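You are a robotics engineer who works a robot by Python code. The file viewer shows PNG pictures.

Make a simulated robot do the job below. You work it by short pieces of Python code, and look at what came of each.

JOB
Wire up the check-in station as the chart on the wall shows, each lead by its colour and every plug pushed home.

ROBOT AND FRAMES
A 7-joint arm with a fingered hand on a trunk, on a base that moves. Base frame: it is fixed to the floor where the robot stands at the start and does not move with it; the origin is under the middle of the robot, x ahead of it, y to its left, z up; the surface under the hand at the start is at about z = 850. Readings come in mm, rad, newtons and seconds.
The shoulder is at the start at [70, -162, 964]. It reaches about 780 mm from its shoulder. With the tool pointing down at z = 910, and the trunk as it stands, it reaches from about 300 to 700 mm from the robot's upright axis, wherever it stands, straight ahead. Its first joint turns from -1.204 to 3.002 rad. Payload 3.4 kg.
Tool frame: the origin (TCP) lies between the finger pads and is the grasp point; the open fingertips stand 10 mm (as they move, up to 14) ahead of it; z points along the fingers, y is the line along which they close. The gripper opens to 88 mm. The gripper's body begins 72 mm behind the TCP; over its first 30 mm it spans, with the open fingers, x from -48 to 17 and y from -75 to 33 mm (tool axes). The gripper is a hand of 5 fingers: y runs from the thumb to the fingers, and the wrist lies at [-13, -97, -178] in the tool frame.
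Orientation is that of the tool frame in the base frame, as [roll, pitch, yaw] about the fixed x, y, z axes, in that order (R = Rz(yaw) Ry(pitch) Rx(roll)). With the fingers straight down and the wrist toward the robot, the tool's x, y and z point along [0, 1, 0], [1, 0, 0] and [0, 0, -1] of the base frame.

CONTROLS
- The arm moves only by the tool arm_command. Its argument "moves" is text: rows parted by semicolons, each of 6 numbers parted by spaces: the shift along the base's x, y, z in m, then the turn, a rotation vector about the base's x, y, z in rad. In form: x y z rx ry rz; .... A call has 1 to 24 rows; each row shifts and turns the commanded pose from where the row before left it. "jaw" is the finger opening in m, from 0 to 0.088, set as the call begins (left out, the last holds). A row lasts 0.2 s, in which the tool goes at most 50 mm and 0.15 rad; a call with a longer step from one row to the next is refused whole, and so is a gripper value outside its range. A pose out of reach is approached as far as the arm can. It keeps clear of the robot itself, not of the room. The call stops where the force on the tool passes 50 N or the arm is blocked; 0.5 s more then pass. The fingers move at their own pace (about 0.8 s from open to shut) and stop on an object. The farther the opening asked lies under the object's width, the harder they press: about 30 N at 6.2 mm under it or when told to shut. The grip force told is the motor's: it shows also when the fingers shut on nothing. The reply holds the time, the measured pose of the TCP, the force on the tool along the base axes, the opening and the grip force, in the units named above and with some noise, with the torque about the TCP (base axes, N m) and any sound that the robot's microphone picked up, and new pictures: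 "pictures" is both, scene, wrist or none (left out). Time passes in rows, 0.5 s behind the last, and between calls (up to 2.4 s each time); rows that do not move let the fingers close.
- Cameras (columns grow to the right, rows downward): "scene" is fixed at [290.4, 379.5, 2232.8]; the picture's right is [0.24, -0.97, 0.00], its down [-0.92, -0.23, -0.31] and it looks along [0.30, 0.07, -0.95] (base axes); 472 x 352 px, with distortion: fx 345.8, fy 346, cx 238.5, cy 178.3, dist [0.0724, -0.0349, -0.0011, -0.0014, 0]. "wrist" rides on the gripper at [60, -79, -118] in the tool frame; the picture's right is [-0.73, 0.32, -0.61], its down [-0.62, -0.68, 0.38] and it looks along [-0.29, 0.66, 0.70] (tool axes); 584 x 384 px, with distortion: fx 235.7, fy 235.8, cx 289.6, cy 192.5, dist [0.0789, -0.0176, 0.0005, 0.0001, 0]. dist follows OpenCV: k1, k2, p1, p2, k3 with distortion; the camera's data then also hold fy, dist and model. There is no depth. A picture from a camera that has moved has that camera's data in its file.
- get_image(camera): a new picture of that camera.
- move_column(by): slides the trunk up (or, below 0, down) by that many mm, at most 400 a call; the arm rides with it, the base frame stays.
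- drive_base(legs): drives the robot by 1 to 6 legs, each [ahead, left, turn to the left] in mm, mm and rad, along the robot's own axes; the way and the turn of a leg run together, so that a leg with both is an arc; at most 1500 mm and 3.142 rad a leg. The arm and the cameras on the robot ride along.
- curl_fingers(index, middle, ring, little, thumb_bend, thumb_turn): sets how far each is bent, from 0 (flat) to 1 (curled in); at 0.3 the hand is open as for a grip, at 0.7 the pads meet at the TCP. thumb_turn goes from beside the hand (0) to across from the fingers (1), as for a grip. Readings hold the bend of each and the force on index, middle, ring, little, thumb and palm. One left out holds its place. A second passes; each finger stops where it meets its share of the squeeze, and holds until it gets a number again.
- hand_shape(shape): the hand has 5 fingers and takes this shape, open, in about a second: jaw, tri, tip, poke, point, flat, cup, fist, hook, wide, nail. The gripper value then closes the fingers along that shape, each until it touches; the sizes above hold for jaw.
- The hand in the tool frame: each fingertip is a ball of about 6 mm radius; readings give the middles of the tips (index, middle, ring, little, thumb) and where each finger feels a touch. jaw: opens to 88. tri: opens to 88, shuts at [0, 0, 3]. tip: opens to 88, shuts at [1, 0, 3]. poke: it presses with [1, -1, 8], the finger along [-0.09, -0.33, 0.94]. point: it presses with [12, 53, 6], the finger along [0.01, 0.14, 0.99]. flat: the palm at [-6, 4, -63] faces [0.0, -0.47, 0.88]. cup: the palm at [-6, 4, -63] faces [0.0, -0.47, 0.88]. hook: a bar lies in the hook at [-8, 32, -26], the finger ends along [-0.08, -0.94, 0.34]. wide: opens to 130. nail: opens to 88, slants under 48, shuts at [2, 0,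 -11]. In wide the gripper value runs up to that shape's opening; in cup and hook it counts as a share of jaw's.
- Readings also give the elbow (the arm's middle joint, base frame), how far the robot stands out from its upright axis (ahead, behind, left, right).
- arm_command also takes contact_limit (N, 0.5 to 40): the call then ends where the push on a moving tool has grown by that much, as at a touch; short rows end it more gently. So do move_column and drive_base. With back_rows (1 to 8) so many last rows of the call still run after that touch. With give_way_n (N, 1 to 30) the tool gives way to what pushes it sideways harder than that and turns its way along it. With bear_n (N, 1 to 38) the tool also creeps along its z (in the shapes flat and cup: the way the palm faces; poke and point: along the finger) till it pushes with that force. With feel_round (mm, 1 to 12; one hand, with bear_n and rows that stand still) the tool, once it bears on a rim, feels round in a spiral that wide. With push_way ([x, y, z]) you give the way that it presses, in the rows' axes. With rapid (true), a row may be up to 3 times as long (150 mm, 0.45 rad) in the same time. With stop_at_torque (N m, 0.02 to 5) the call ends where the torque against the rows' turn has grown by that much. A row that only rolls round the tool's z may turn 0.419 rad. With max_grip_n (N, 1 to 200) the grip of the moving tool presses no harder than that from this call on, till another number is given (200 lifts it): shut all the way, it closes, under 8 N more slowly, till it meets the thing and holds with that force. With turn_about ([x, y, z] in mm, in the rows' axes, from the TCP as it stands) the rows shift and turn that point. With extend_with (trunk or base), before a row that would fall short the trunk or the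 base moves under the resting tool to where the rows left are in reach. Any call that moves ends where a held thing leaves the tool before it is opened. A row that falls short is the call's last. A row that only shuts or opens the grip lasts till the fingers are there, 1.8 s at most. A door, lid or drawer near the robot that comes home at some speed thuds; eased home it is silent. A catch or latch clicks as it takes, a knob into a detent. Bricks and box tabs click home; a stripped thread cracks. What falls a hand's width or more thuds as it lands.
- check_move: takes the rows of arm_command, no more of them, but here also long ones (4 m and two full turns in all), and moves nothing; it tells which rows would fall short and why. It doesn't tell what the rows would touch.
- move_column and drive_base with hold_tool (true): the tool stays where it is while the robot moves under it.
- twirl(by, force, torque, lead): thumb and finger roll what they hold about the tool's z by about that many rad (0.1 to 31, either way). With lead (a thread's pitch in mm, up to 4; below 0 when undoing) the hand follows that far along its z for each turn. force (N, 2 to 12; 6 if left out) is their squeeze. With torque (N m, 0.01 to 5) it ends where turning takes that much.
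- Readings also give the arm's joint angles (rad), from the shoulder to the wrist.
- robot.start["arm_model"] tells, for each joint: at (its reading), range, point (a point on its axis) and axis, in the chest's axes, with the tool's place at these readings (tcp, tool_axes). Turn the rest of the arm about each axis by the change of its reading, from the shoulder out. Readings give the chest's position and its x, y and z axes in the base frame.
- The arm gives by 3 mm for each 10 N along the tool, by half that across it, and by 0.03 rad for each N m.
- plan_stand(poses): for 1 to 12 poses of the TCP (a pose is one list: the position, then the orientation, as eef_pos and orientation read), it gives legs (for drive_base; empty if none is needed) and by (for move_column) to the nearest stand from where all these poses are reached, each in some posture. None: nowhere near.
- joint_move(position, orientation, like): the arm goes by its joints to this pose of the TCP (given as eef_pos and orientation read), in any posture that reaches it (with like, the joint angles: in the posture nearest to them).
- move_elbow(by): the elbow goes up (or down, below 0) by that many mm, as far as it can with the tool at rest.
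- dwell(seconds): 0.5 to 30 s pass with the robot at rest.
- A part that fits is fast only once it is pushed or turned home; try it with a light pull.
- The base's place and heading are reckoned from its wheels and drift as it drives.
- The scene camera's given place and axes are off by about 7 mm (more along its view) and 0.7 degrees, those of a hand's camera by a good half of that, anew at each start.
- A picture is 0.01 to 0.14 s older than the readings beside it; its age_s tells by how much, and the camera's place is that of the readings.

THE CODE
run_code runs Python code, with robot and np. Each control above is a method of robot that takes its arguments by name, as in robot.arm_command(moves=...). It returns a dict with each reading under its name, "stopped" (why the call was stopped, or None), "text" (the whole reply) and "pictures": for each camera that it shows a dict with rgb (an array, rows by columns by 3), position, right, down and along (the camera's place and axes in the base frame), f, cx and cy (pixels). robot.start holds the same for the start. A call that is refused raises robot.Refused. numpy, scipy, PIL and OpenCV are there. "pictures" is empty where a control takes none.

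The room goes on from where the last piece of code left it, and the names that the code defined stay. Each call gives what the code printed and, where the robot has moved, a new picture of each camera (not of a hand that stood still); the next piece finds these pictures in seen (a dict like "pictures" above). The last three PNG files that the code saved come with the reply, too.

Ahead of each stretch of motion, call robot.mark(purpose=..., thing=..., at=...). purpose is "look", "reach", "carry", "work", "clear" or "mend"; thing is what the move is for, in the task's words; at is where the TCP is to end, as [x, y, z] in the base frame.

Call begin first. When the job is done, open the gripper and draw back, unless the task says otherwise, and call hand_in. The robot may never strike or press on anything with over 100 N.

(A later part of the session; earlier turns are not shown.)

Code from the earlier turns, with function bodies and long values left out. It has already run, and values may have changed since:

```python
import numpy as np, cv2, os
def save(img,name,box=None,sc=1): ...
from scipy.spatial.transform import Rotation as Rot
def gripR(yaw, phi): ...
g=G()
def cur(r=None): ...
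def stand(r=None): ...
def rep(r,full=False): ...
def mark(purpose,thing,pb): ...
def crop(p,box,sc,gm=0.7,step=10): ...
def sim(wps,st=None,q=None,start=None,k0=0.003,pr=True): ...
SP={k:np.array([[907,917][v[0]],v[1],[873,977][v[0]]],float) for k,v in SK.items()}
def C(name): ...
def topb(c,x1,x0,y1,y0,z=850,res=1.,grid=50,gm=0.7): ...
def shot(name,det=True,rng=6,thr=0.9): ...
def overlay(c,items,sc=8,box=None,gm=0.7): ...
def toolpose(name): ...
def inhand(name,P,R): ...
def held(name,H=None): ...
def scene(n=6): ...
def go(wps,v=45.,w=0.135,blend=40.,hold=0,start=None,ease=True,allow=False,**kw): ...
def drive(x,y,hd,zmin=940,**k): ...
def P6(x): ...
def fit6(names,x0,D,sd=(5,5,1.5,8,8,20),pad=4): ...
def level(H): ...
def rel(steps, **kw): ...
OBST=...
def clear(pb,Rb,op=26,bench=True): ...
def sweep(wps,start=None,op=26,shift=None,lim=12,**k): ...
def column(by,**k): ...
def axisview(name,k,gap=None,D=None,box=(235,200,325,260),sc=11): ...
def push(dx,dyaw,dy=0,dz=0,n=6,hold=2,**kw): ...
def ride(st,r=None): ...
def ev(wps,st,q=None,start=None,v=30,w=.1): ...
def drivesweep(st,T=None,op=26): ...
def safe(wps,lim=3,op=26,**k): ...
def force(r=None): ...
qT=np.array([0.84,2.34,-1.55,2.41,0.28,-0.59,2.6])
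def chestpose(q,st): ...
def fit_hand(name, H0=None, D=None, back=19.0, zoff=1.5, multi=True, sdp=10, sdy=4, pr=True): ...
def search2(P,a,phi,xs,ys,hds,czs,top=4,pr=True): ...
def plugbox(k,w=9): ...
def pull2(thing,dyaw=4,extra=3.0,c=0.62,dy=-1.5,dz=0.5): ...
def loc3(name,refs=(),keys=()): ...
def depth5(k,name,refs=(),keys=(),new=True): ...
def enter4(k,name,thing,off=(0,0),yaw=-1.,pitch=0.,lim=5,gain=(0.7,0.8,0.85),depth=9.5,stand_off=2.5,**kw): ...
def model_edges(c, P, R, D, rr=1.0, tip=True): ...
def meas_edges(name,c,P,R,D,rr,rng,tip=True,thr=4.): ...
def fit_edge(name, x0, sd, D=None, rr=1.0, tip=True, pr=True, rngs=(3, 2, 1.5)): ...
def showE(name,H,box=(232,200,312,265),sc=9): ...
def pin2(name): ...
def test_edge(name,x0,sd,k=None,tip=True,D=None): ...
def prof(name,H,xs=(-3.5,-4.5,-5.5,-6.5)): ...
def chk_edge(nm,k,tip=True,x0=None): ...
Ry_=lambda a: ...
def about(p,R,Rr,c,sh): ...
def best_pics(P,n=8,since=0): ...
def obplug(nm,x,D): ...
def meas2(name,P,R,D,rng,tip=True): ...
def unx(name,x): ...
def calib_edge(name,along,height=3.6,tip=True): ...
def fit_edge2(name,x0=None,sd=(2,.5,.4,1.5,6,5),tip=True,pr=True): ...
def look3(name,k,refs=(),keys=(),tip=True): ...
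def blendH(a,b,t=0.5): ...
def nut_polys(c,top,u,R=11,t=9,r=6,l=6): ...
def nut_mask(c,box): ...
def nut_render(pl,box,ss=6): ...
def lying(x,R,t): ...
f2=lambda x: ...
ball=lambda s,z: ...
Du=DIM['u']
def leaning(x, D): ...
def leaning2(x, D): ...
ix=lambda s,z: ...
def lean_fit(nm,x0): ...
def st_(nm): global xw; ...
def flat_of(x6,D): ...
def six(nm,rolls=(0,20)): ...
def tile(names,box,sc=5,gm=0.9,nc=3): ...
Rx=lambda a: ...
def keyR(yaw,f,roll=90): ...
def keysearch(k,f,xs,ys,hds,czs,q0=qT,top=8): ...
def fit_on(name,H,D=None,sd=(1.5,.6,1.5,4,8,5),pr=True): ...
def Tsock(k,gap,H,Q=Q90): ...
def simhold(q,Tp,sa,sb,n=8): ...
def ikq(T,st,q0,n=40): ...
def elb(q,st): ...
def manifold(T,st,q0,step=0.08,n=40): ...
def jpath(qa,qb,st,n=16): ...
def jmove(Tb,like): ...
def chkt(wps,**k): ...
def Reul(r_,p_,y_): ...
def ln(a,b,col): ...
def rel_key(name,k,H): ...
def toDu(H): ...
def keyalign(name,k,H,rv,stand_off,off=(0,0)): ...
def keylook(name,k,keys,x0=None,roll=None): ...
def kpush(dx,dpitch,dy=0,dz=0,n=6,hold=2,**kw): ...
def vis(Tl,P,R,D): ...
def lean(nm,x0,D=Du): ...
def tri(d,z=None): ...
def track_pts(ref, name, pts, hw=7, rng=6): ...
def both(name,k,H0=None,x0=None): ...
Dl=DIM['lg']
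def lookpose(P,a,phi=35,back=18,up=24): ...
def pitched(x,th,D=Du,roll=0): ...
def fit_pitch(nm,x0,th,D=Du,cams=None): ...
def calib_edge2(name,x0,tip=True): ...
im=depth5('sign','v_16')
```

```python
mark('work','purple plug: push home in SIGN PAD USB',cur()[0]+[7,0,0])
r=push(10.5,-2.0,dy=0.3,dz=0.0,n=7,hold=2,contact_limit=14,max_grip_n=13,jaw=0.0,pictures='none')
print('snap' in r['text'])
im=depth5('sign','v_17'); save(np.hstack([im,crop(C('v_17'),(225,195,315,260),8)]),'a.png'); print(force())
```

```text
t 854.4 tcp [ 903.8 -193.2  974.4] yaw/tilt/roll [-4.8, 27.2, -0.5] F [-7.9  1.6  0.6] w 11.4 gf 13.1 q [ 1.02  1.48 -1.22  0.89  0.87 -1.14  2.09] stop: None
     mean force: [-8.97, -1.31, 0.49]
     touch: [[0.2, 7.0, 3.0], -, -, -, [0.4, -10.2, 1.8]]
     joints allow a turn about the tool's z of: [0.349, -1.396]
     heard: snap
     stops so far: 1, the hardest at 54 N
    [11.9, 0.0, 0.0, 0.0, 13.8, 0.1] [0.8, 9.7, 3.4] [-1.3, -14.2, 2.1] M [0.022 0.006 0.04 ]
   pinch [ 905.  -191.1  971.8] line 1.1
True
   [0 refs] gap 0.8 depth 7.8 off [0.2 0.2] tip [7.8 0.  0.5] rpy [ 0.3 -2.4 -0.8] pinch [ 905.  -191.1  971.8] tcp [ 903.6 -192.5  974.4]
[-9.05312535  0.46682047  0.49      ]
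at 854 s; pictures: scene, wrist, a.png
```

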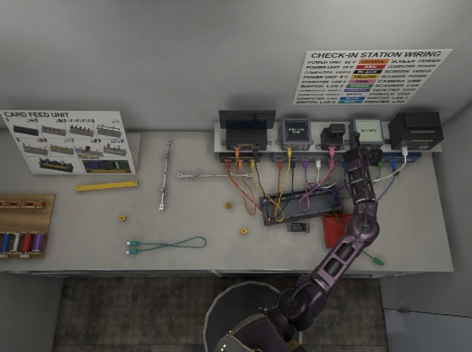

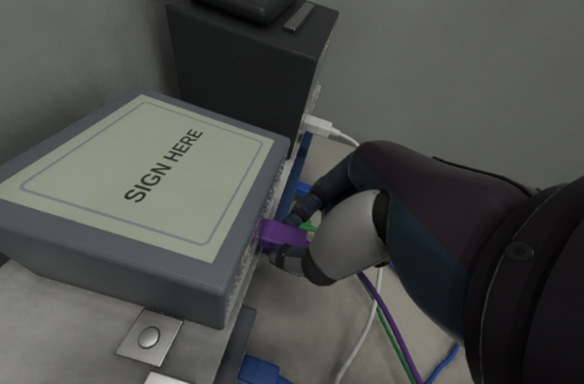

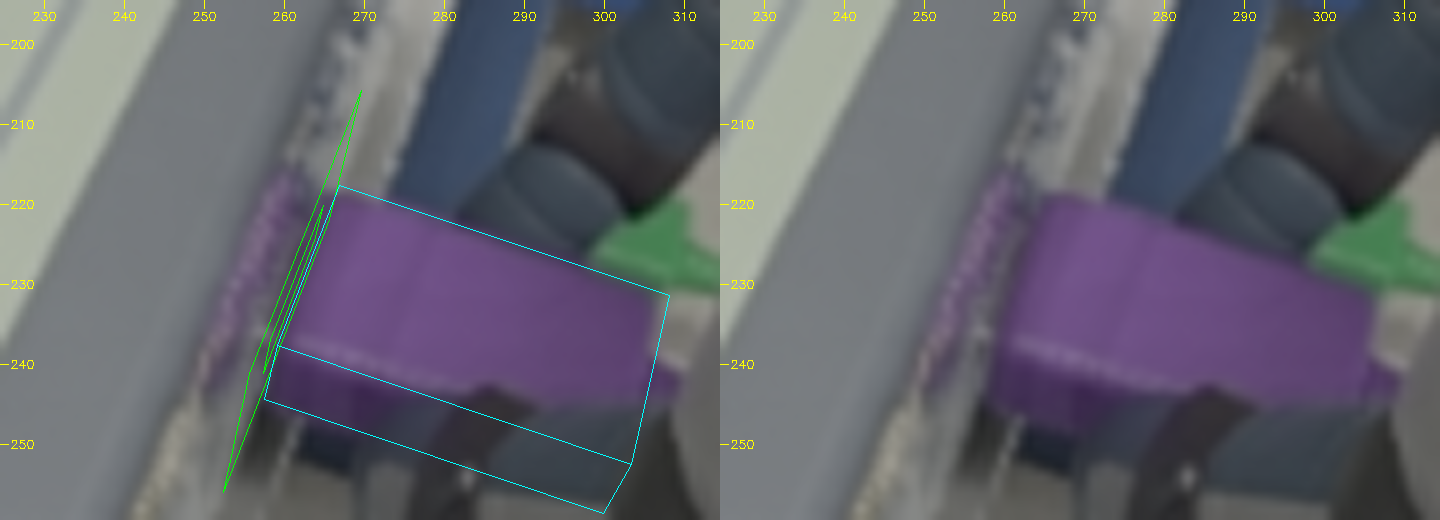

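```python
pull2('purple plug in SIGN PAD USB',dyaw=2.5,extra=3,dy=-0.5,dz=0)
shot('v_18',det=False); save(np.hstack([axisview('v_18','sign',0.9,box=(225,195,315,260),sc=8),crop(C('v_18'),(225,195,315,260),8)]),'a.png')
```

```text
t 855.8 tcp [ 900.8 -191.3  973.4] yaw/tilt/roll [-1.7, 27.6, -0.3] F [3.2 1.1 0.7] w 11.4 gf 12.7 q [ 0.99  1.54 -1.23  0.99  0.9  -1.1   2.11] stop: None
     mean force: [3.76, 2.0, 0.17]
     touch: [[1.6, 6.5, 3.2], -, -, -, [4.1, -10.0, 1.6]]
     joints allow a turn about the tool's z of: [0.524, -1.92]
     stops so far: 1, the hardest at 54 N
    [10.9, 0.0, 0.0, 0.0, 12.3, 0.0] [0.8, 9.7, 3.4] [3.9, -13.3, 1.9] M [-0.061  0.002  0.06 ]
   pinch [ 904.1 -189.6  972.1] line -6.8
   PULL [4.1 1.2 0.2] pinch moved -0.8
at 856 s; pictures: scene, wrist, a.png
```

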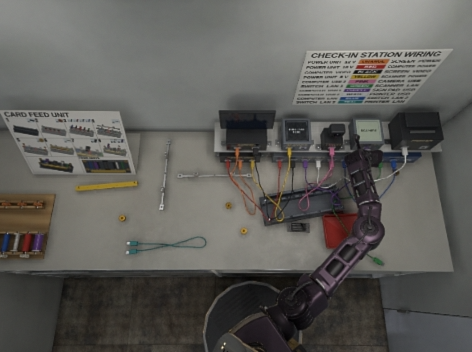

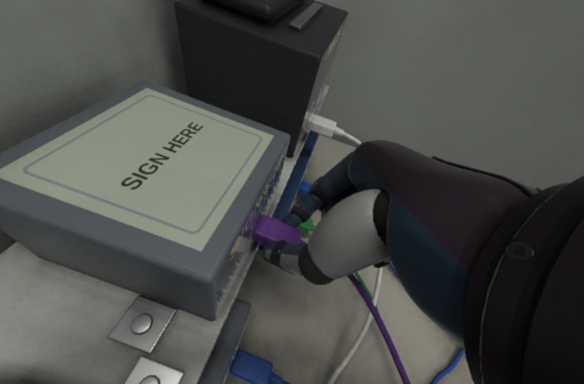

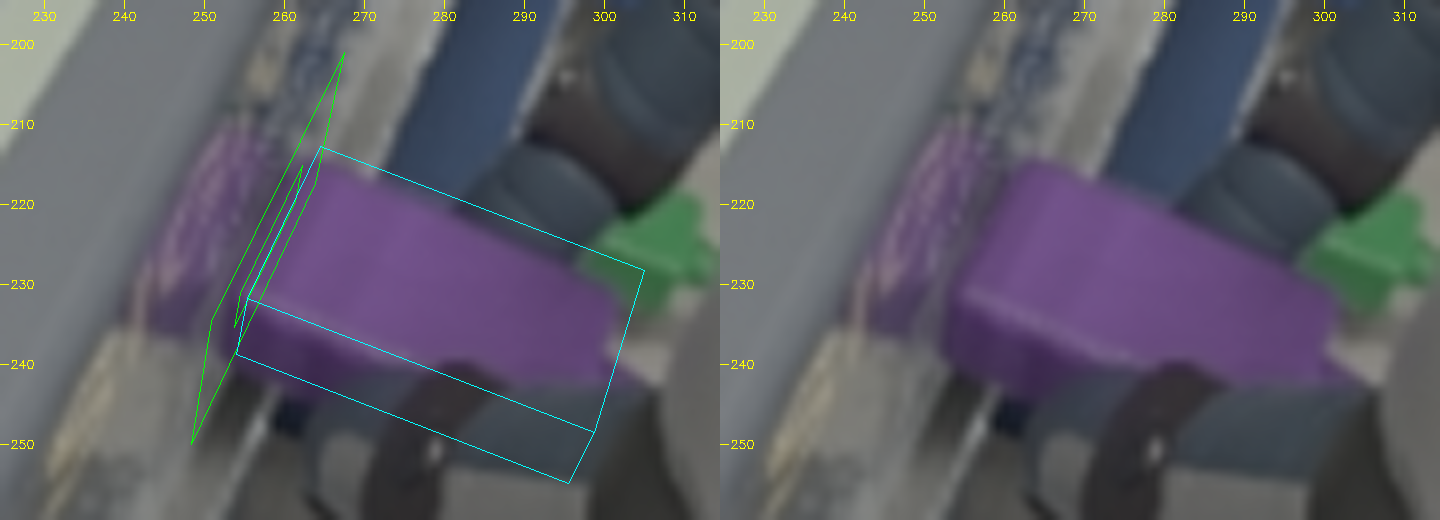

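```python
p1,R1=cur()
W=[(p1+[-10,0,18],R1),(p1+[-70,0,85],R1)]; safe(W,op=26)
mark('clear','purple plug in SIGN PAD USB',W[-1][0])
rel([(1.5,-0.5,0.3),(0,0,0)],jaw=0.026,pictures='none')
go(W,v=30,blend=10,pictures='none')
plugbox('sign')
shot('v_19',det=True); sc=scene(8); PICS_sc=sc
save(topb(sc,950,440,200,-520,res=0.6),'a.png')
```

```text
clearance: {'signp': (11, 16, [901.0, -191.0, 973.0])}
t 856.7 tcp [ 898.2 -192.7  975.3] yaw/tilt/roll [-1.9, 27.5, -0.3] F [-0.2  0.5  0.1] w 25.4 gf 0.1 q [ 0.99  1.54 -1.23  0.97  0.9  -1.1   2.1 ] stop: None
     joints allow a turn about the tool's z of: [0.349, -1.92]
     stops so far: 1, the hardest at 54 N
    [0.0, 0.0, 0.1, 0.0, 0.0, 0.0] [-0.1, 19.5, 4.5] [2.1, -20.8, 2.7]
t 858.2 tcp [ 830.5 -192.2 1058.3] yaw/tilt/roll [-1.9, 27.6, -0.2] F [ 0.4 -0.2  0.6] w 25.4 gf 0.0 q [ 1.02  1.86 -1.17  1.44  0.95 -1.3   2.16] stop: None
     joints allow a turn about the tool's z of: [0.175, -2.618]
     stops so far: 1, the hardest at 54 N
v_19  cLAN(0.2,1.2|0.57) sign(0.0,2.0|0.60) prUSB(0.5,-2.0|0.19) prLAN(0.0,1.0|0.80)
at 858 s; pictures: scene, wrist, a.png
```

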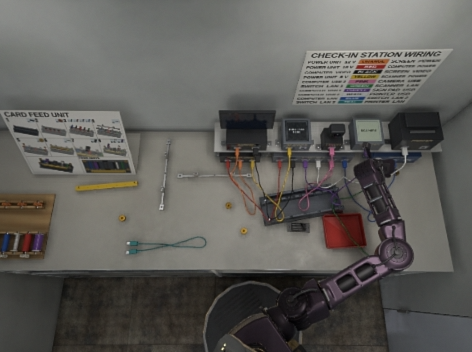

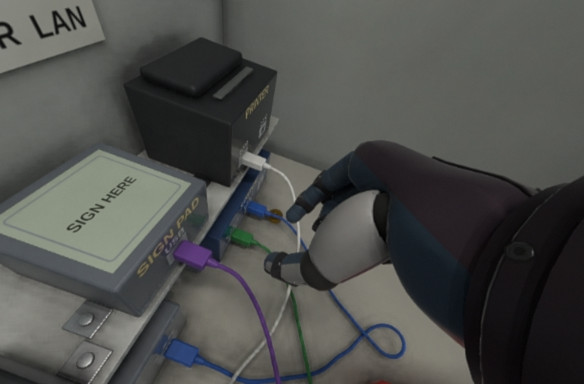

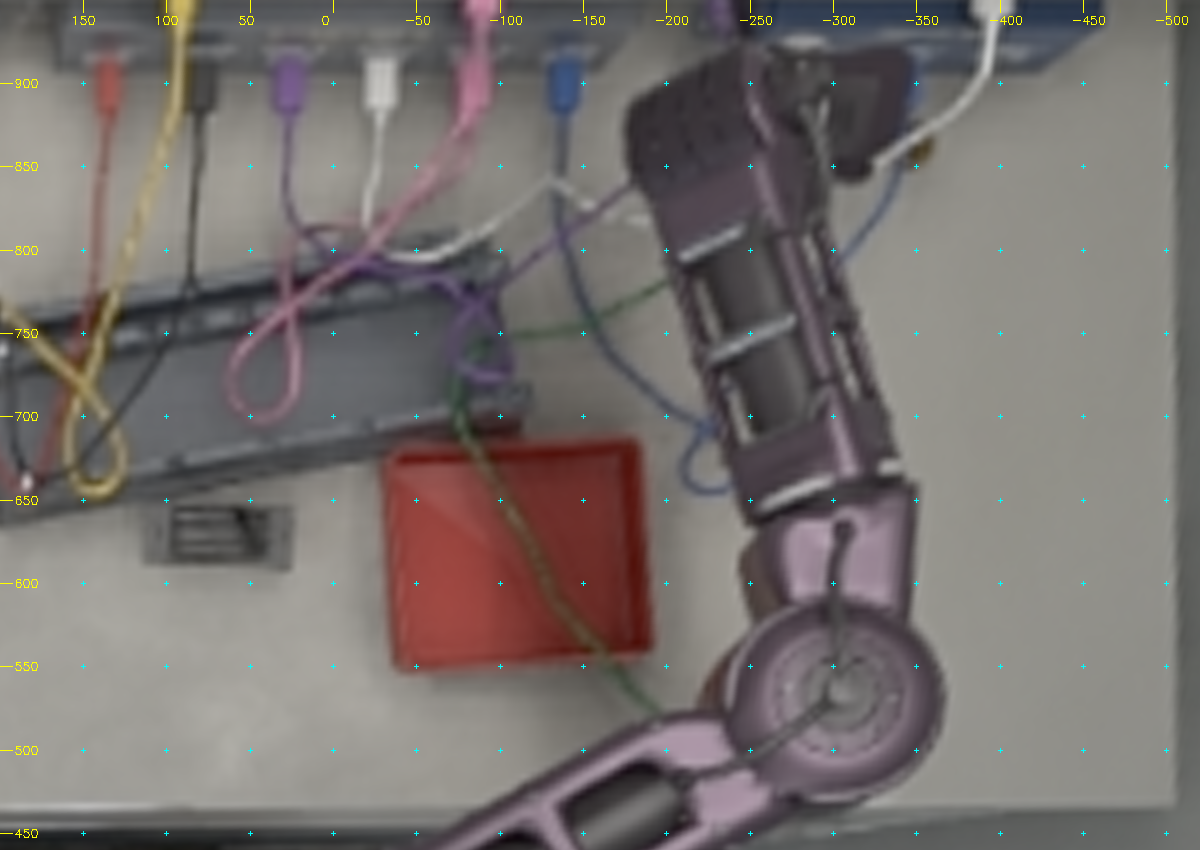

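```python
import time
k='scLAN'
for tilt in (10,16,22,28,35,42):
    d=clear(SP[k]+[-20,0,2],gripR(-3,tilt),14); print(tilt,{a:(round(float(v[0])),int(v[1])) for a,v in d.items() if v[0]<30})
print(Dl,qT)
t0=time.time()
Pg=(491.5,-240.6)
for a_ in (237,-123):
    res=search2(Pg,a_,30,(100,180),(-150,-50,50,150),(20,45,70,90),(1190,1300),top=8)
    print(time.time()-t0)
```

```text
10 {'shelf': (16, 16), 'monitor': (16, 27), 'scanner': (11, 16), 'p_scPOW': (21, 17)}
16 {'shelf': (16, 16), 'monitor': (23, 27), 'scanner': (11, 16), 'p_scPOW': (21, 17)}
22 {'shelf': (16, 16), 'scanner': (11, 16), 'p_scPOW': (20, 17)}
28 {'shelf': (16, 16), 'scanner': (10, 16), 'p_scPOW': (20, 17)}
35 {'shelf': (16, 16), 'scanner': (10, 16), 'p_scPOW': (19, 18)}
42 {'shelf': (16, 16), 'scanner': (10, 16), 'p_scPOW': (16, 18)}
{'L': 28.7, 'W': 15.0, 'H': 10.3, 'tl': 11.9, 'tw': 11.2, 'th': 7.5, 'rnd': False} [ 0.84  2.34 -1.55  2.41  0.28 -0.59  2.6 ]
(491.5, -240.6) 237 12
     (0.2, (100, -150, 70, 1300), array([ 0.93,  1.51, -2.31,  1.43, -0.44,  0.97,  0.95]), -385)
     (0.19, (180, -50, 45, 1300), array([ 0.74,  1.43, -1.87,  1.69, -1.06,  1.02,  1.34]), -405)
     (0.16, (180, -150, 70, 1300), array([ 0.94,  1.55, -2.38,  1.76, -0.56,  0.69,  1.08]), -391)
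     (0.13, (180, 50, 45, 1300), array([ 0.73,  1.52, -2.05,  1.53, -0.9 ,  0.99,  0.97]), -309)
     (0.11, (180, -150, 70, 1190), array([ 0.75,  1.94, -1.91,  2.08, -0.85,  0.91,  1.38]), -385)
     (0.06, (100, -150, 70, 1190), array([ 0.66,  1.87, -1.76,  1.76, -0.7 ,  1.13,  1.21]), -379)
     (0.06, (180, -50, 70, 1190), array([ 0.82,  2.06, -2.2 ,  1.95, -0.81,  0.94,  1.03]), -299)
     (0.04, (180, -50, 45, 1190), array([ 0.4 ,  1.74, -1.32,  2.01, -1.06,  1.18,  1.47]), -397)
5.7196948528289795
(491.5, -240.6) -123 0
7.1716368198394775
at 858 s; pictures: none, as the robot has not moved
```

```python
t0=time.time()
for ph in (22,30):
    res=search2(Pg,237,ph,(150,185),(-60,0,60,120),(37,45,55),(1190,1250,1300,1360),top=10); print(ph,time.time()-t0)
k='scLAN'
for st in [(185,450,36,1193),(185,450,36,1250),(185,420,40,1300),(185,380,45,1300),(185,380,48,1280),(185,380,45,1360)]:
    out=[]
    for tilt in (15,22,28,35):
        T=(SP[k]+[-19,0,1],gripR(-3,tilt)); s=chestpose(qT,st)
        wps=[(T[0]+[-70,20,80],T[1]),(T[0]+[-25,0,5],T[1]),T]
        o=ev(wps,st,q=qT,start=s)
        out.append('%d: e%.0f m%.2f q4 %.2f'%(tilt,max(a[0] for a in o),min(a[1] for a in o[1:]) if len(o)>1 else -1,o[-1][3][3]))
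    print(st,out)
```

```text
(491.5, -240.6) 237 79
     (0.27, (150, -60, 45, 1360), array([ 0.78,  1.27, -2.03,  1.43, -0.82,  0.89,  1.02]), -410)
     (0.26, (185, -60, 37, 1360), array([ 0.74,  1.21, -1.88,  1.54, -1.08,  0.93,  1.25]), -440)
     (0.26, (185, 0, 37, 1360), array([ 0.77,  1.27, -2.03,  1.47, -0.95,  0.9 ,  1.02]), -383)
     (0.25, (150, -60, 37, 1360), array([ 0.76,  1.17, -1.84,  1.4 , -1.03,  1.03,  1.17]), -438)
     (0.25, (150, 0, 37, 1360), array([ 0.77,  1.24, -1.97,  1.33, -0.91,  1.01,  0.96]), -381)
     (0.25, (150, 0, 45, 1360), array([ 0.8 ,  1.3 , -2.21,  1.33, -0.64,  0.88,  0.77]), -355)
     (0.25, (185, -60, 45, 1360), array([ 0.77,  1.29, -2.08,  1.56, -0.87,  0.77,  1.09]), -413)
     (0.25, (185, 60, 37, 1360), array([ 0.78,  1.31, -2.17,  1.35, -0.78,  0.9 ,  0.77]), -326)
     (0.23, (150, -60, 45, 1300), array([ 0.7 ,  1.47, -1.77,  1.66, -1.01,  1.  ,  1.21]), -406)
     (0.23, (150, 60, 45, 1360), array([ 0.73,  1.3 , -2.29,  1.18, -0.45,  0.92,  0.51]), -298)
22 15.754446983337402
(491.5, -240.6) 237 63
     (0.26, (150, -60, 45, 1360), array([ 0.83,  1.18, -2.1 ,  1.34, -0.81,  1.  ,  1.12]), -414)
     (0.25, (185, -60, 37, 1360), array([ 0.83,  1.12, -2.  ,  1.46, -1.03,  1.02,  1.32]), -445)
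     (0.24, (185, -60, 45, 1360), array([ 0.82,  1.21, -2.13,  1.48, -0.86,  0.88,  1.19]), -417)
     (0.24, (185, 0, 37, 1360), array([ 0.82,  1.19, -2.09,  1.39, -0.95,  1.  ,  1.13]), -387)
     (0.22, (150, -60, 55, 1360), array([ 0.78,  1.27, -2.26,  1.34, -0.51,  0.87,  0.89]), -376)
     (0.22, (185, 0, 45, 1360), array([ 0.8 ,  1.26, -2.23,  1.4 , -0.74,  0.87,  0.97]), -360)
     (0.21, (150, 0, 45, 1360), array([ 0.81,  1.23, -2.21,  1.26, -0.69,  0.99,  0.91]), -357)
     (0.21, (185, -60, 45, 1300), array([ 0.74,  1.42, -1.86,  1.72, -1.08,  1.01,  1.39]), -415)
     (0.2, (185, -60, 55, 1360), array([ 0.76,  1.29, -2.26,  1.48, -0.56,  0.75,  0.94]), -380)
     (0.2, (185, 0, 45, 1300), array([ 0.74,  1.49, -1.97,  1.65, -1.  ,  0.99,  1.18]), -357)
30 30.431217193603516
(185, 450, 36, 1193) ['15: e0 m0.00 q4 0.70', '22: e5 m0.19 q4 0.91', '28: e0 m0.14 q4 1.04', '35: e0 m0.20 q4 1.16']
(185, 450, 36, 1250) ['15: e10 m0.00 q4 0.57', '22: e0 m0.12 q4 0.81', '28: e0 m0.18 q4 0.95', '35: e0 m0.21 q4 1.06']
(185, 420, 40, 1300) ['15: e0 m0.09 q4 0.57', '22: e0 m0.17 q4 0.80', '28: e0 m0.21 q4 0.93', '35: e0 m0.16 q4 1.03']
(185, 380, 45, 1300) ['15: e0 m0.11 q4 0.77', '22: e0 m0.16 q4 0.95', '28: e0 m0.17 q4 1.06', '35: e0 m0.06 q4 1.15']
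(185, 380, 48, 1280) ['15: e0 m0.20 q4 0.84', '22: e0 m0.21 q4 1.01', '28: e0 m0.20 q4 1.11', '35: e0 m0.08 q4 1.20']
(185, 380, 45, 1360) ['15: e0 m0.18 q4 0.41', '22: e0 m0.23 q4 0.70', '28: e0 m0.13 q4 0.83', '35: e32 m0.00 q4 1.13']
at 858 s; pictures: none, as the robot has not moved
```

```python
G,Lk=lookpose(Pg,237,phi=22,up=32)
for st in [(185,40,38,1330),(185,0,38,1330),(185,60,37,1350),(185,20,42,1330)]:
    s=ride(st); print(st,s[0].round())
    wps=[(np.array([740,st[1]-300,1150.]),gripR(35,28)),(np.array([660,-220,1080.]),gripR(85,25)),(np.array([590,-205,1030.]),gripR(135,24)),(np.array([540,-205,990.]),gripR(185,22)),(Lk[0]+[6,8,60],gripR(230,22)),Lk,G]
    q,mm,ww=sim(wps,st=st,start=s,pr=(st[1]==40)); print('  marg',round(mm,2),'err',round(ww,1),q.round(2))
sweep(wps,start=s,op=32,lim=30)
print(OBST['tray'])
```

```text
(185, 40, 38, 1330) [ 839. -375. 1198.]
   [ 740. -260. 1150.] err 0.0 marg 0.13 [ 1.04  2.21 -1.49  2.12  0.75 -0.84  2.24] elbow [ 394. -338. 1414.] low 1374.0
   [ 660. -220. 1080.] err 0.0 marg 0.27 [ 0.95  2.26 -1.82  2.05  0.44  0.04  1.8 ] elbow [ 379. -336. 1427.] low 1415.0
   [ 590. -205. 1030.] err 0.0 marg 0.30 [ 0.83  2.07 -1.91  1.79  0.08  0.68  1.47] elbow [ 436. -328. 1407.] low 1407.0
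   [ 540. -205.  990.] err 0.0 marg 0.45 [ 0.69  1.86 -1.78  1.69 -0.41  0.96  1.21] elbow [ 491. -311. 1374.] low 1374.0
   [ 515. -218.  953.] err 0.0 marg 0.30 [ 0.6   1.7  -1.63  1.75 -0.98  1.11  1.1 ] elbow [ 524. -293. 1338.] low 1338.0
   [ 509. -226.  893.] err 0.0 marg 0.30 [ 0.54  1.52 -1.69  1.61 -1.04  1.03  1.01] elbow [ 543. -274. 1292.] low 1292.0
   [ 501. -226.  861.] err 0.0 marg 0.38 [ 0.5   1.44 -1.72  1.52 -1.01  0.97  0.97] elbow [ 548. -264. 1267.] low 1267.0
  marg 0.13 err 0.0 [ 0.5   1.44 -1.72  1.52 -1.01  0.97  0.97]
(185, 0, 38, 1330) [ 839. -415. 1198.]
  marg 0.13 err 0.0 [ 0.47  1.4  -1.6   1.59 -1.1   0.99  1.13]
(185, 60, 37, 1350) [ 831. -366. 1218.]
  marg 0.13 err 0.0 [ 0.68  1.36 -1.99  1.39 -0.88  0.94  0.83]
(185, 20, 42, 1330) [ 866. -348. 1198.]
  marg 0.13 err 0.0 [ 0.55  1.46 -1.83  1.56 -0.93  0.89  0.96]
   clearance: {'tray': (23, 11, [501.0, -226.0, 861.0])}
(array([ 617., -108.,  835.]), array([68., 78., 35.]), array([[ 0.99862953, -0.05233596,  0.        ],
       [ 0.05233596,  0.99862953,  0.        ],
       [ 0.        ,  0.        ,  1.        ]]))
at 858 s; pictures: none, as the robot has not moved
```

```python
mark('reach','green lead, second plug',G[0])
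column(1340-stand()[3])
st=(185,60,37,stand()[3]); d=drivesweep(st); assert d>30
drive(*st[:3])
sc=scene(8); PICS_sc=sc
save(topb(sc,720,440,-40,-320,res=0.3,z=855,grid=20),'a.png')
```

```text
t 860.5 tcp [ 831.7 -191.7 1208.4] yaw/tilt/roll [-1.9, 27.4, -0.2] F [0.4 0.1 1.4] w 25.4 gf 0.1 q [ 1.01  1.86 -1.16  1.44  0.95 -1.3   2.16] stop: None
     stops so far: 1, the hardest at 54 N
   drive: clearance (142, 'rwall', 6, [832.0, -366.0, 1208.0]) base x max 186 hand [[832.0, -192.0, 1208.0], [832.0, -285.0, 1208.0], [832.0, -366.0, 1208.0]]
t 862.7 tcp [ 833.1 -366.1 1209. ] yaw/tilt/roll [-1.8, 27.4, -0.2] F [ 0.  -0.4 -0.5] w 25.4 gf 0.1 q [ 1.01  1.86 -1.15  1.44  0.95 -1.3   2.16] stop: None
     stops so far: 1, the hardest at 54 N
   stand [ 181.8   58.9   36.8 1340. ]
at 863 s; pictures: scene, wrist, a.png
```

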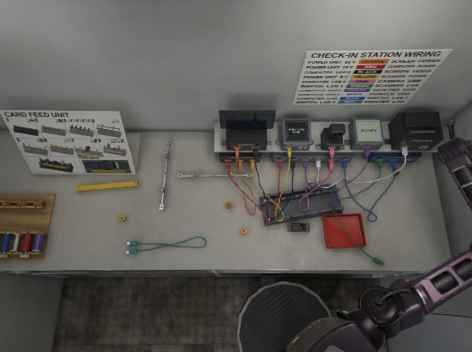

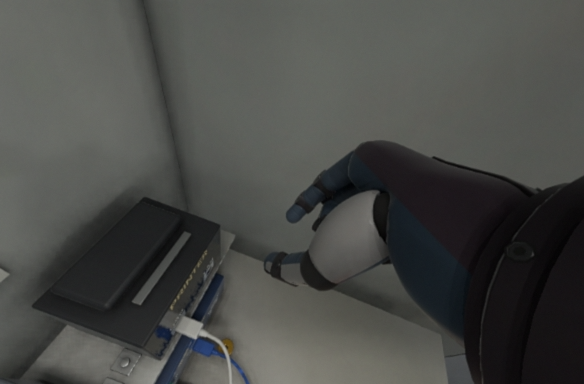

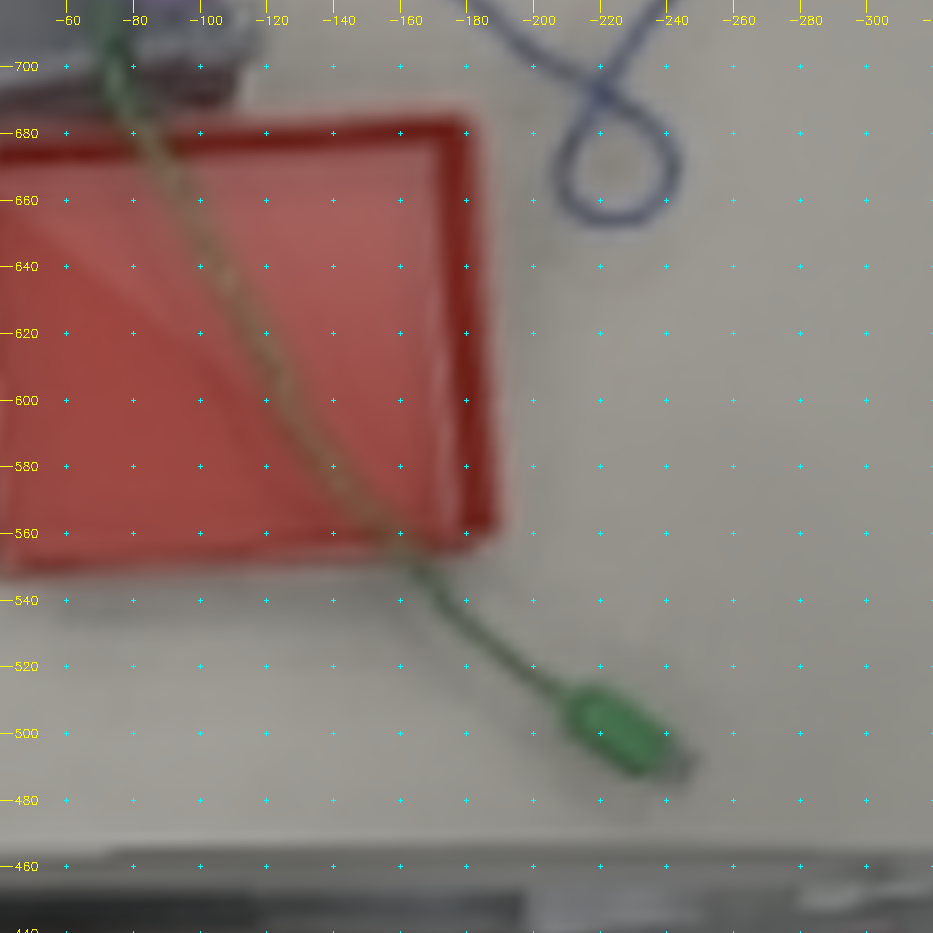

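```python
Pg=(493,-237); G,Lk=lookpose(Pg,238,phi=23,up=32)
wps=[(np.array([740,-270,1150.]),gripR(35,28)),(np.array([660,-220,1080.]),gripR(85,25)),(np.array([590,-205,1030.]),gripR(135,24)),(np.array([540,-205,990.]),gripR(185,23)),(Lk[0]+[6,8,60],gripR(231,23)),Lk]
sim(wps); safe(wps,op=32)
mark('reach','green lead, second plug',G[0])
go(wps,jaw=0.032,hold=1,w=0.145,pictures='none')
shot('g2_1',det=False); c=C('g2_1')
for th in (0,4,8,12):
    xx,e=fit_pitch('g2_1',[Pg[0],Pg[1],238],th,D=Dl); print(th,xx.round(1),round(e,3))
x6,e6=fit6(['g2_1'],np.r_[xx[0],xx[1],g.zb+5.2,0,5,xx[2]],Dl); print(x6.round(1),e6)
box=(230,205,320,280)
save(np.hstack([overlay(c,[P6(x6)+(Dl,)],box=box,sc=9),crop(c,box,9)]),'a.png')
```

```text
[ 740. -270. 1150.] err 0.0 marg 0.12 [ 1.03  2.19 -1.53  2.03  0.75 -0.74  2.2 ] elbow [ 387. -323. 1422.] low 1381.0
   [ 660. -220. 1080.] err 0.0 marg 0.31 [ 0.95  2.22 -1.84  1.97  0.45  0.09  1.79] elbow [ 380. -322. 1429.] low 1422.0
   [ 590. -205. 1030.] err 0.0 marg 0.35 [ 0.85  2.02 -1.94  1.7   0.08  0.73  1.46] elbow [ 435. -314. 1405.] low 1405.0
   [ 540. -205.  990.] err 0.0 marg 0.39 [ 0.73  1.81 -1.81  1.59 -0.41  1.03  1.19] elbow [ 488. -296. 1370.] low 1370.0
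   [ 517. -214.  953.] err 0.0 marg 0.26 [ 0.66  1.65 -1.68  1.67 -1.01  1.16  1.08] elbow [ 520. -277. 1335.] low 1335.0
   [ 511. -222.  893.] err 0.0 marg 0.26 [ 0.59  1.48 -1.73  1.52 -1.05  1.07  0.97] elbow [ 538. -256. 1291.] low 1291.0
   clearance: all over 12
t 867.8 tcp [ 535.9 -206.8  983.5] yaw/tilt/roll [-168.1, 22.8, -0.1] F [-0.1 -0.7 -0.2] w 30.3 gf 0.1 q [ 0.67  1.8  -1.76  1.61 -0.48  1.03  1.15] stop: None
     joints allow a turn about the tool's z of: [2.967, -0.524]
     stops so far: 1, the hardest at 54 N
t 869.6 tcp [ 508.4 -221.9  891.8] yaw/tilt/roll [-121.8, 23.1, -0.3] F [ 0.2  0.8 -0.9] w 30.3 gf 0.1 q [ 0.54  1.49 -1.69  1.55 -1.06  1.06  0.99] stop: None
     joints allow a turn about the tool's z of: [2.967, -1.92]
     stops so far: 1, the hardest at 54 N
0 [ 493.8 -235.1  248.8] 0.423
4 [ 494.  -234.6  246.7] 0.413
8 [ 494.2 -234.3  244.8] 0.403
12 [ 494.8 -234.2  242.4] 0.392
[ 494.7 -233.9  857.1   -1.7   14.3  240.9] 0.39480864773150315
at 870 s; pictures: scene, wrist, a.png
```

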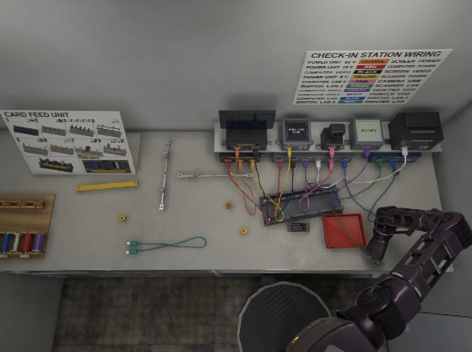

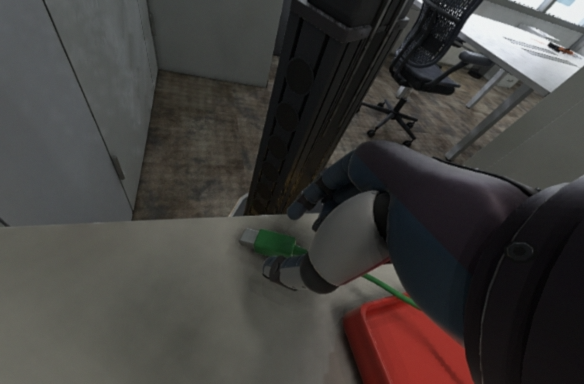

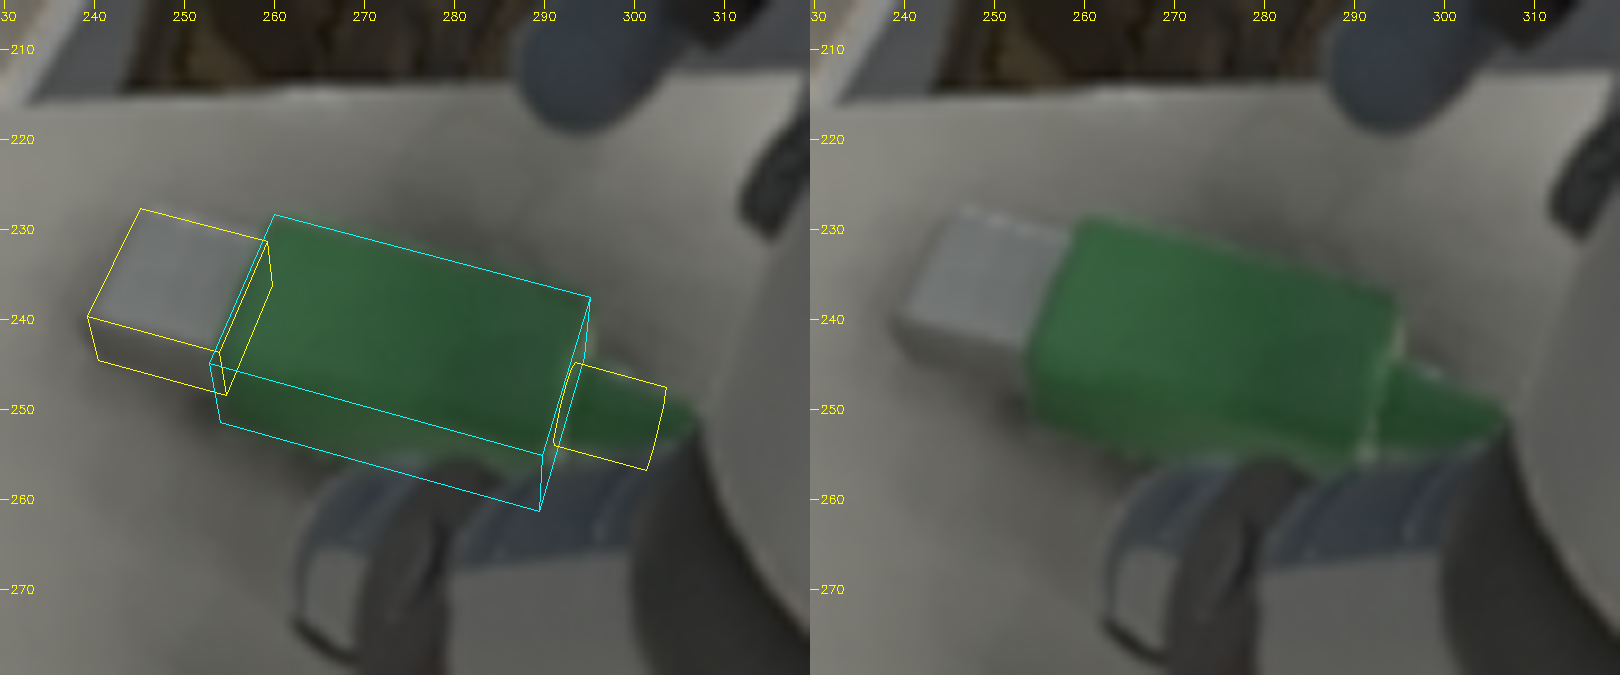

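```python
xx,e=fit_pitch('g2_1',[494.7,-234,241],14.5,D=Dl); Pp,Rp=pitched(xx,14.5,Dl); print(xx.round(1),Pp.round(1))
def tool_at(Pp,Rp,R,back=17.5,up=1.2,lat=0.0):
    # TCP so that the middle of the closed tips lies at the wanted point of the plug
    return Pp+Rp@np.array([-back,lat,up])-R@np.array([0.4,-1.3,2.8])
Rg=gripR(xx[2]-3,22); G=(tool_at(Pp,Rp,Rg)+[0,0,0.8],Rg); print(G[0].round(1))
t0=toolpose('g2_1'); print(sweep([G],op=30,start=t0))
mark('reach','green lead, second plug',G[0])
r=go([(G[0]+[0,0,11]+(t0[0]-G[0])*[0.1,0.1,0],G[1]),G],v=13,blend=8,start=t0,hold=1,pictures='none')
print(r['finger forces'],r.get('touch'))
shot('g2_2',det=False); c=C('g2_2')
for th in (8,12,15,18):
    x2,e=fit_pitch('g2_2',xx,th,D=Dl); print(th,x2.round(1),round(e,3))
x6,e6=fit6(['g2_1','g2_2'],np.r_[Pp,0,14.5,xx[2]],Dl); print(x6.round(1),e6)
P_,R_=P6(x6); p_,Rt=toolpose('g2_2'); ft=np.array(g.r['fingertips']); print('index',(R_.T@(p_+Rt@ft[0]-P_)).round(1),'thumb',(R_.T@(p_+Rt@ft[4]-P_)).round(1))
box=(230,195,320,270)
save(np.hstack([overlay(c,[(P_,R_,Dl)],box=box,sc=9),crop(c,box,9)]),'a.png')
```

```text
[ 495.1 -234.1  241.1] [ 495.1 -234.1  857.7]
[ 502.8 -217.6  866.5]
   clearance: all over 12
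24.25535413394158
t 870.7 tcp [ 501.5 -218.3  867.2] yaw/tilt/roll [-122.0, 22.3, 0.1] F [ 0.2 -0.1 -0.2] w 30.3 gf 0.1 q [ 0.56  1.41 -1.78  1.48 -1.02  0.98  0.95] stop: None
     joints allow a turn about the tool's z of: [1.047, -2.443]
     stops so far: 1, the hardest at 54 N
[0.0, 0.0, 0.0, 0.0, 0.1, 0.0] None
8 [ 494.6 -234.7  245.1] 0.49
12 [ 495.2 -234.6  242.9] 0.48
15 [ 495.6 -234.4  241.4] 0.474
18 [ 496.  -234.3  239.8] 0.47
[ 4.957e+02 -2.342e+02  8.582e+02 -4.000e-01  1.690e+01  2.399e+02] 0.4413380429441317
index [-18.6 -24.3  -1.4] thumb [-16.9  20.7   0.8]
at 871 s; pictures: scene, wrist, a.png
```

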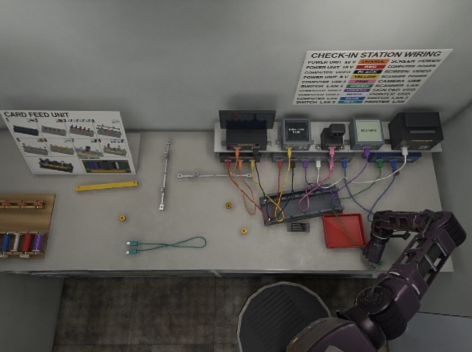

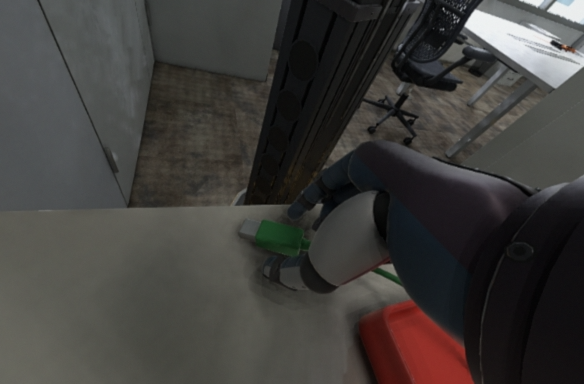

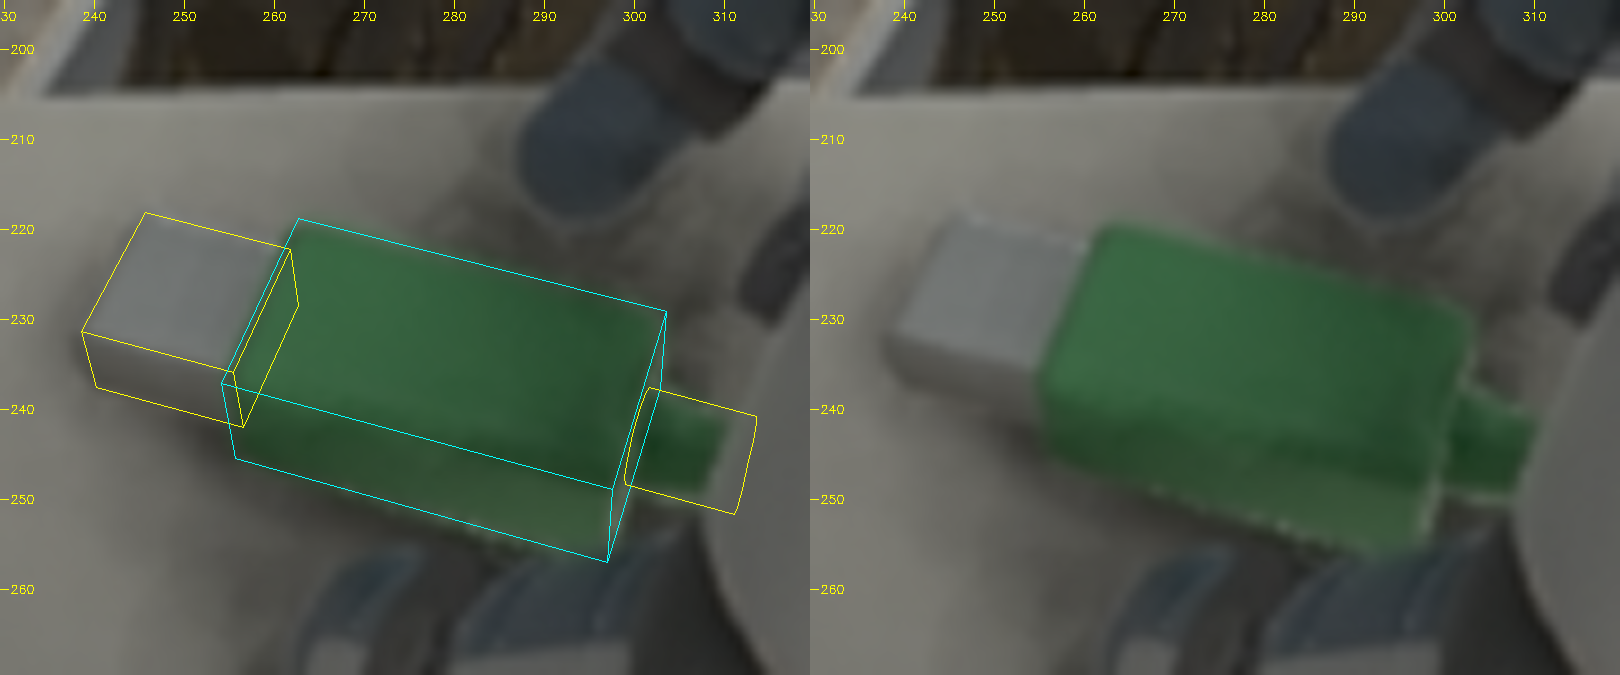

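```python
rel([(0,0,0.6)],pictures='none')
r=rep(robot.arm_command(moves='0 0 0 0 0 0',jaw=0.0,max_grip_n=7,pictures='none')); print('   ',r['finger forces'],r['fingertips'][0],r['fingertips'][4])
r=rep(robot.arm_command(moves='0 0 0 0 0 0',jaw=0.0,max_grip_n=11,pictures='none')); print('   ',r['finger forces'],r['fingertips'][0],r['fingertips'][4])
g.D=Dl; g.n=11
shot('g2_3',det=False); c=C('g2_3')
x3,e=fit_pitch('g2_3',x6[[0,1,5]],16,D=Dl); print(x3.round(1),e)
H=inhand('g2_3',*pitched(x3,16,Dl)); H=fit_hand('g2_3',H,multi=False,sdp=3); g.H=g.H0=level(H)
print(Rot.from_matrix(held('g2_3',H)[1]).as_euler('xyz',degrees=True).round(1),held('g2_3',H)[0].round(1))
save(np.hstack([overlay(c,[held('g2_3',H)+(Dl,)],box=box,sc=9),crop(c,box,9)]),'a.png')
```

```text
t 871.2 tcp [ 501.8 -218.3  867.7] yaw/tilt/roll [-122.1, 22.3, 0.1] F [ 1.   0.  -0.4] w 30.3 gf 0.1 q [ 0.56  1.42 -1.78  1.49 -1.02  0.99  0.95] stop: None
     joints allow a turn about the tool's z of: [1.047, -2.443]
     stops so far: 1, the hardest at 54 N
    [0.1, 0.1, 0.1, 0.1, 0.0, 0.0] [-0.9, 22.0, 3.6] [0.2, -23.1, 2.7]
t 872.8 tcp [ 501.8 -218.3  867.7] yaw/tilt/roll [-122.1, 22.3, 0.1] F [-0.1  0.4  0.2] w 10.2 gf 6.2 q [ 0.56  1.42 -1.78  1.49 -1.02  0.99  0.95] stop: None
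     mean force: [-0.23, 0.2, 0.02]
     touch: [[1.1, 6.3, 3.5], -, -, -, [0.1, -8.9, 2.3]]
     joints allow a turn about the tool's z of: [1.047, -2.443]
     stops so far: 1, the hardest at 54 N
    [6.9, 0.1, 0.1, 0.1, 6.9, 0.1] [1.2, 11.0, 4.1] [-0.2, -13.0, 1.9]
t 873.3 tcp [ 502.6 -217.7  867.2] yaw/tilt/roll [-122.1, 22.3, 0.1] F [ 0.1 -0.  -1. ] w 9.8 gf 11.1 q [ 0.56  1.42 -1.78  1.49 -1.02  0.99  0.95] stop: None
     mean force: [0.17, -0.21, -0.04]
     touch: [[0.5, 6.4, 3.2], -, -, -, [0.0, -9.1, 1.4]]
     joints allow a turn about the tool's z of: [1.047, -2.443]
     stops so far: 1, the hardest at 54 N
    [10.9, 0.0, 0.0, 0.1, 11.0, 0.0] [-0.2, 10.3, 4.1] [-0.2, -13.0, 1.9]
[ 496.4 -234.1  239.9] 0.48745661906364196
   hand: pinch in plug [-18.2  -0.5   1. ] rpy [-1.   4.5  2.5] line 3.1 rms 0.50
[  -0.3   17.2 -119.4] [ 495.9 -233.7  857.3]
at 873 s; pictures: scene, wrist, a.png
```

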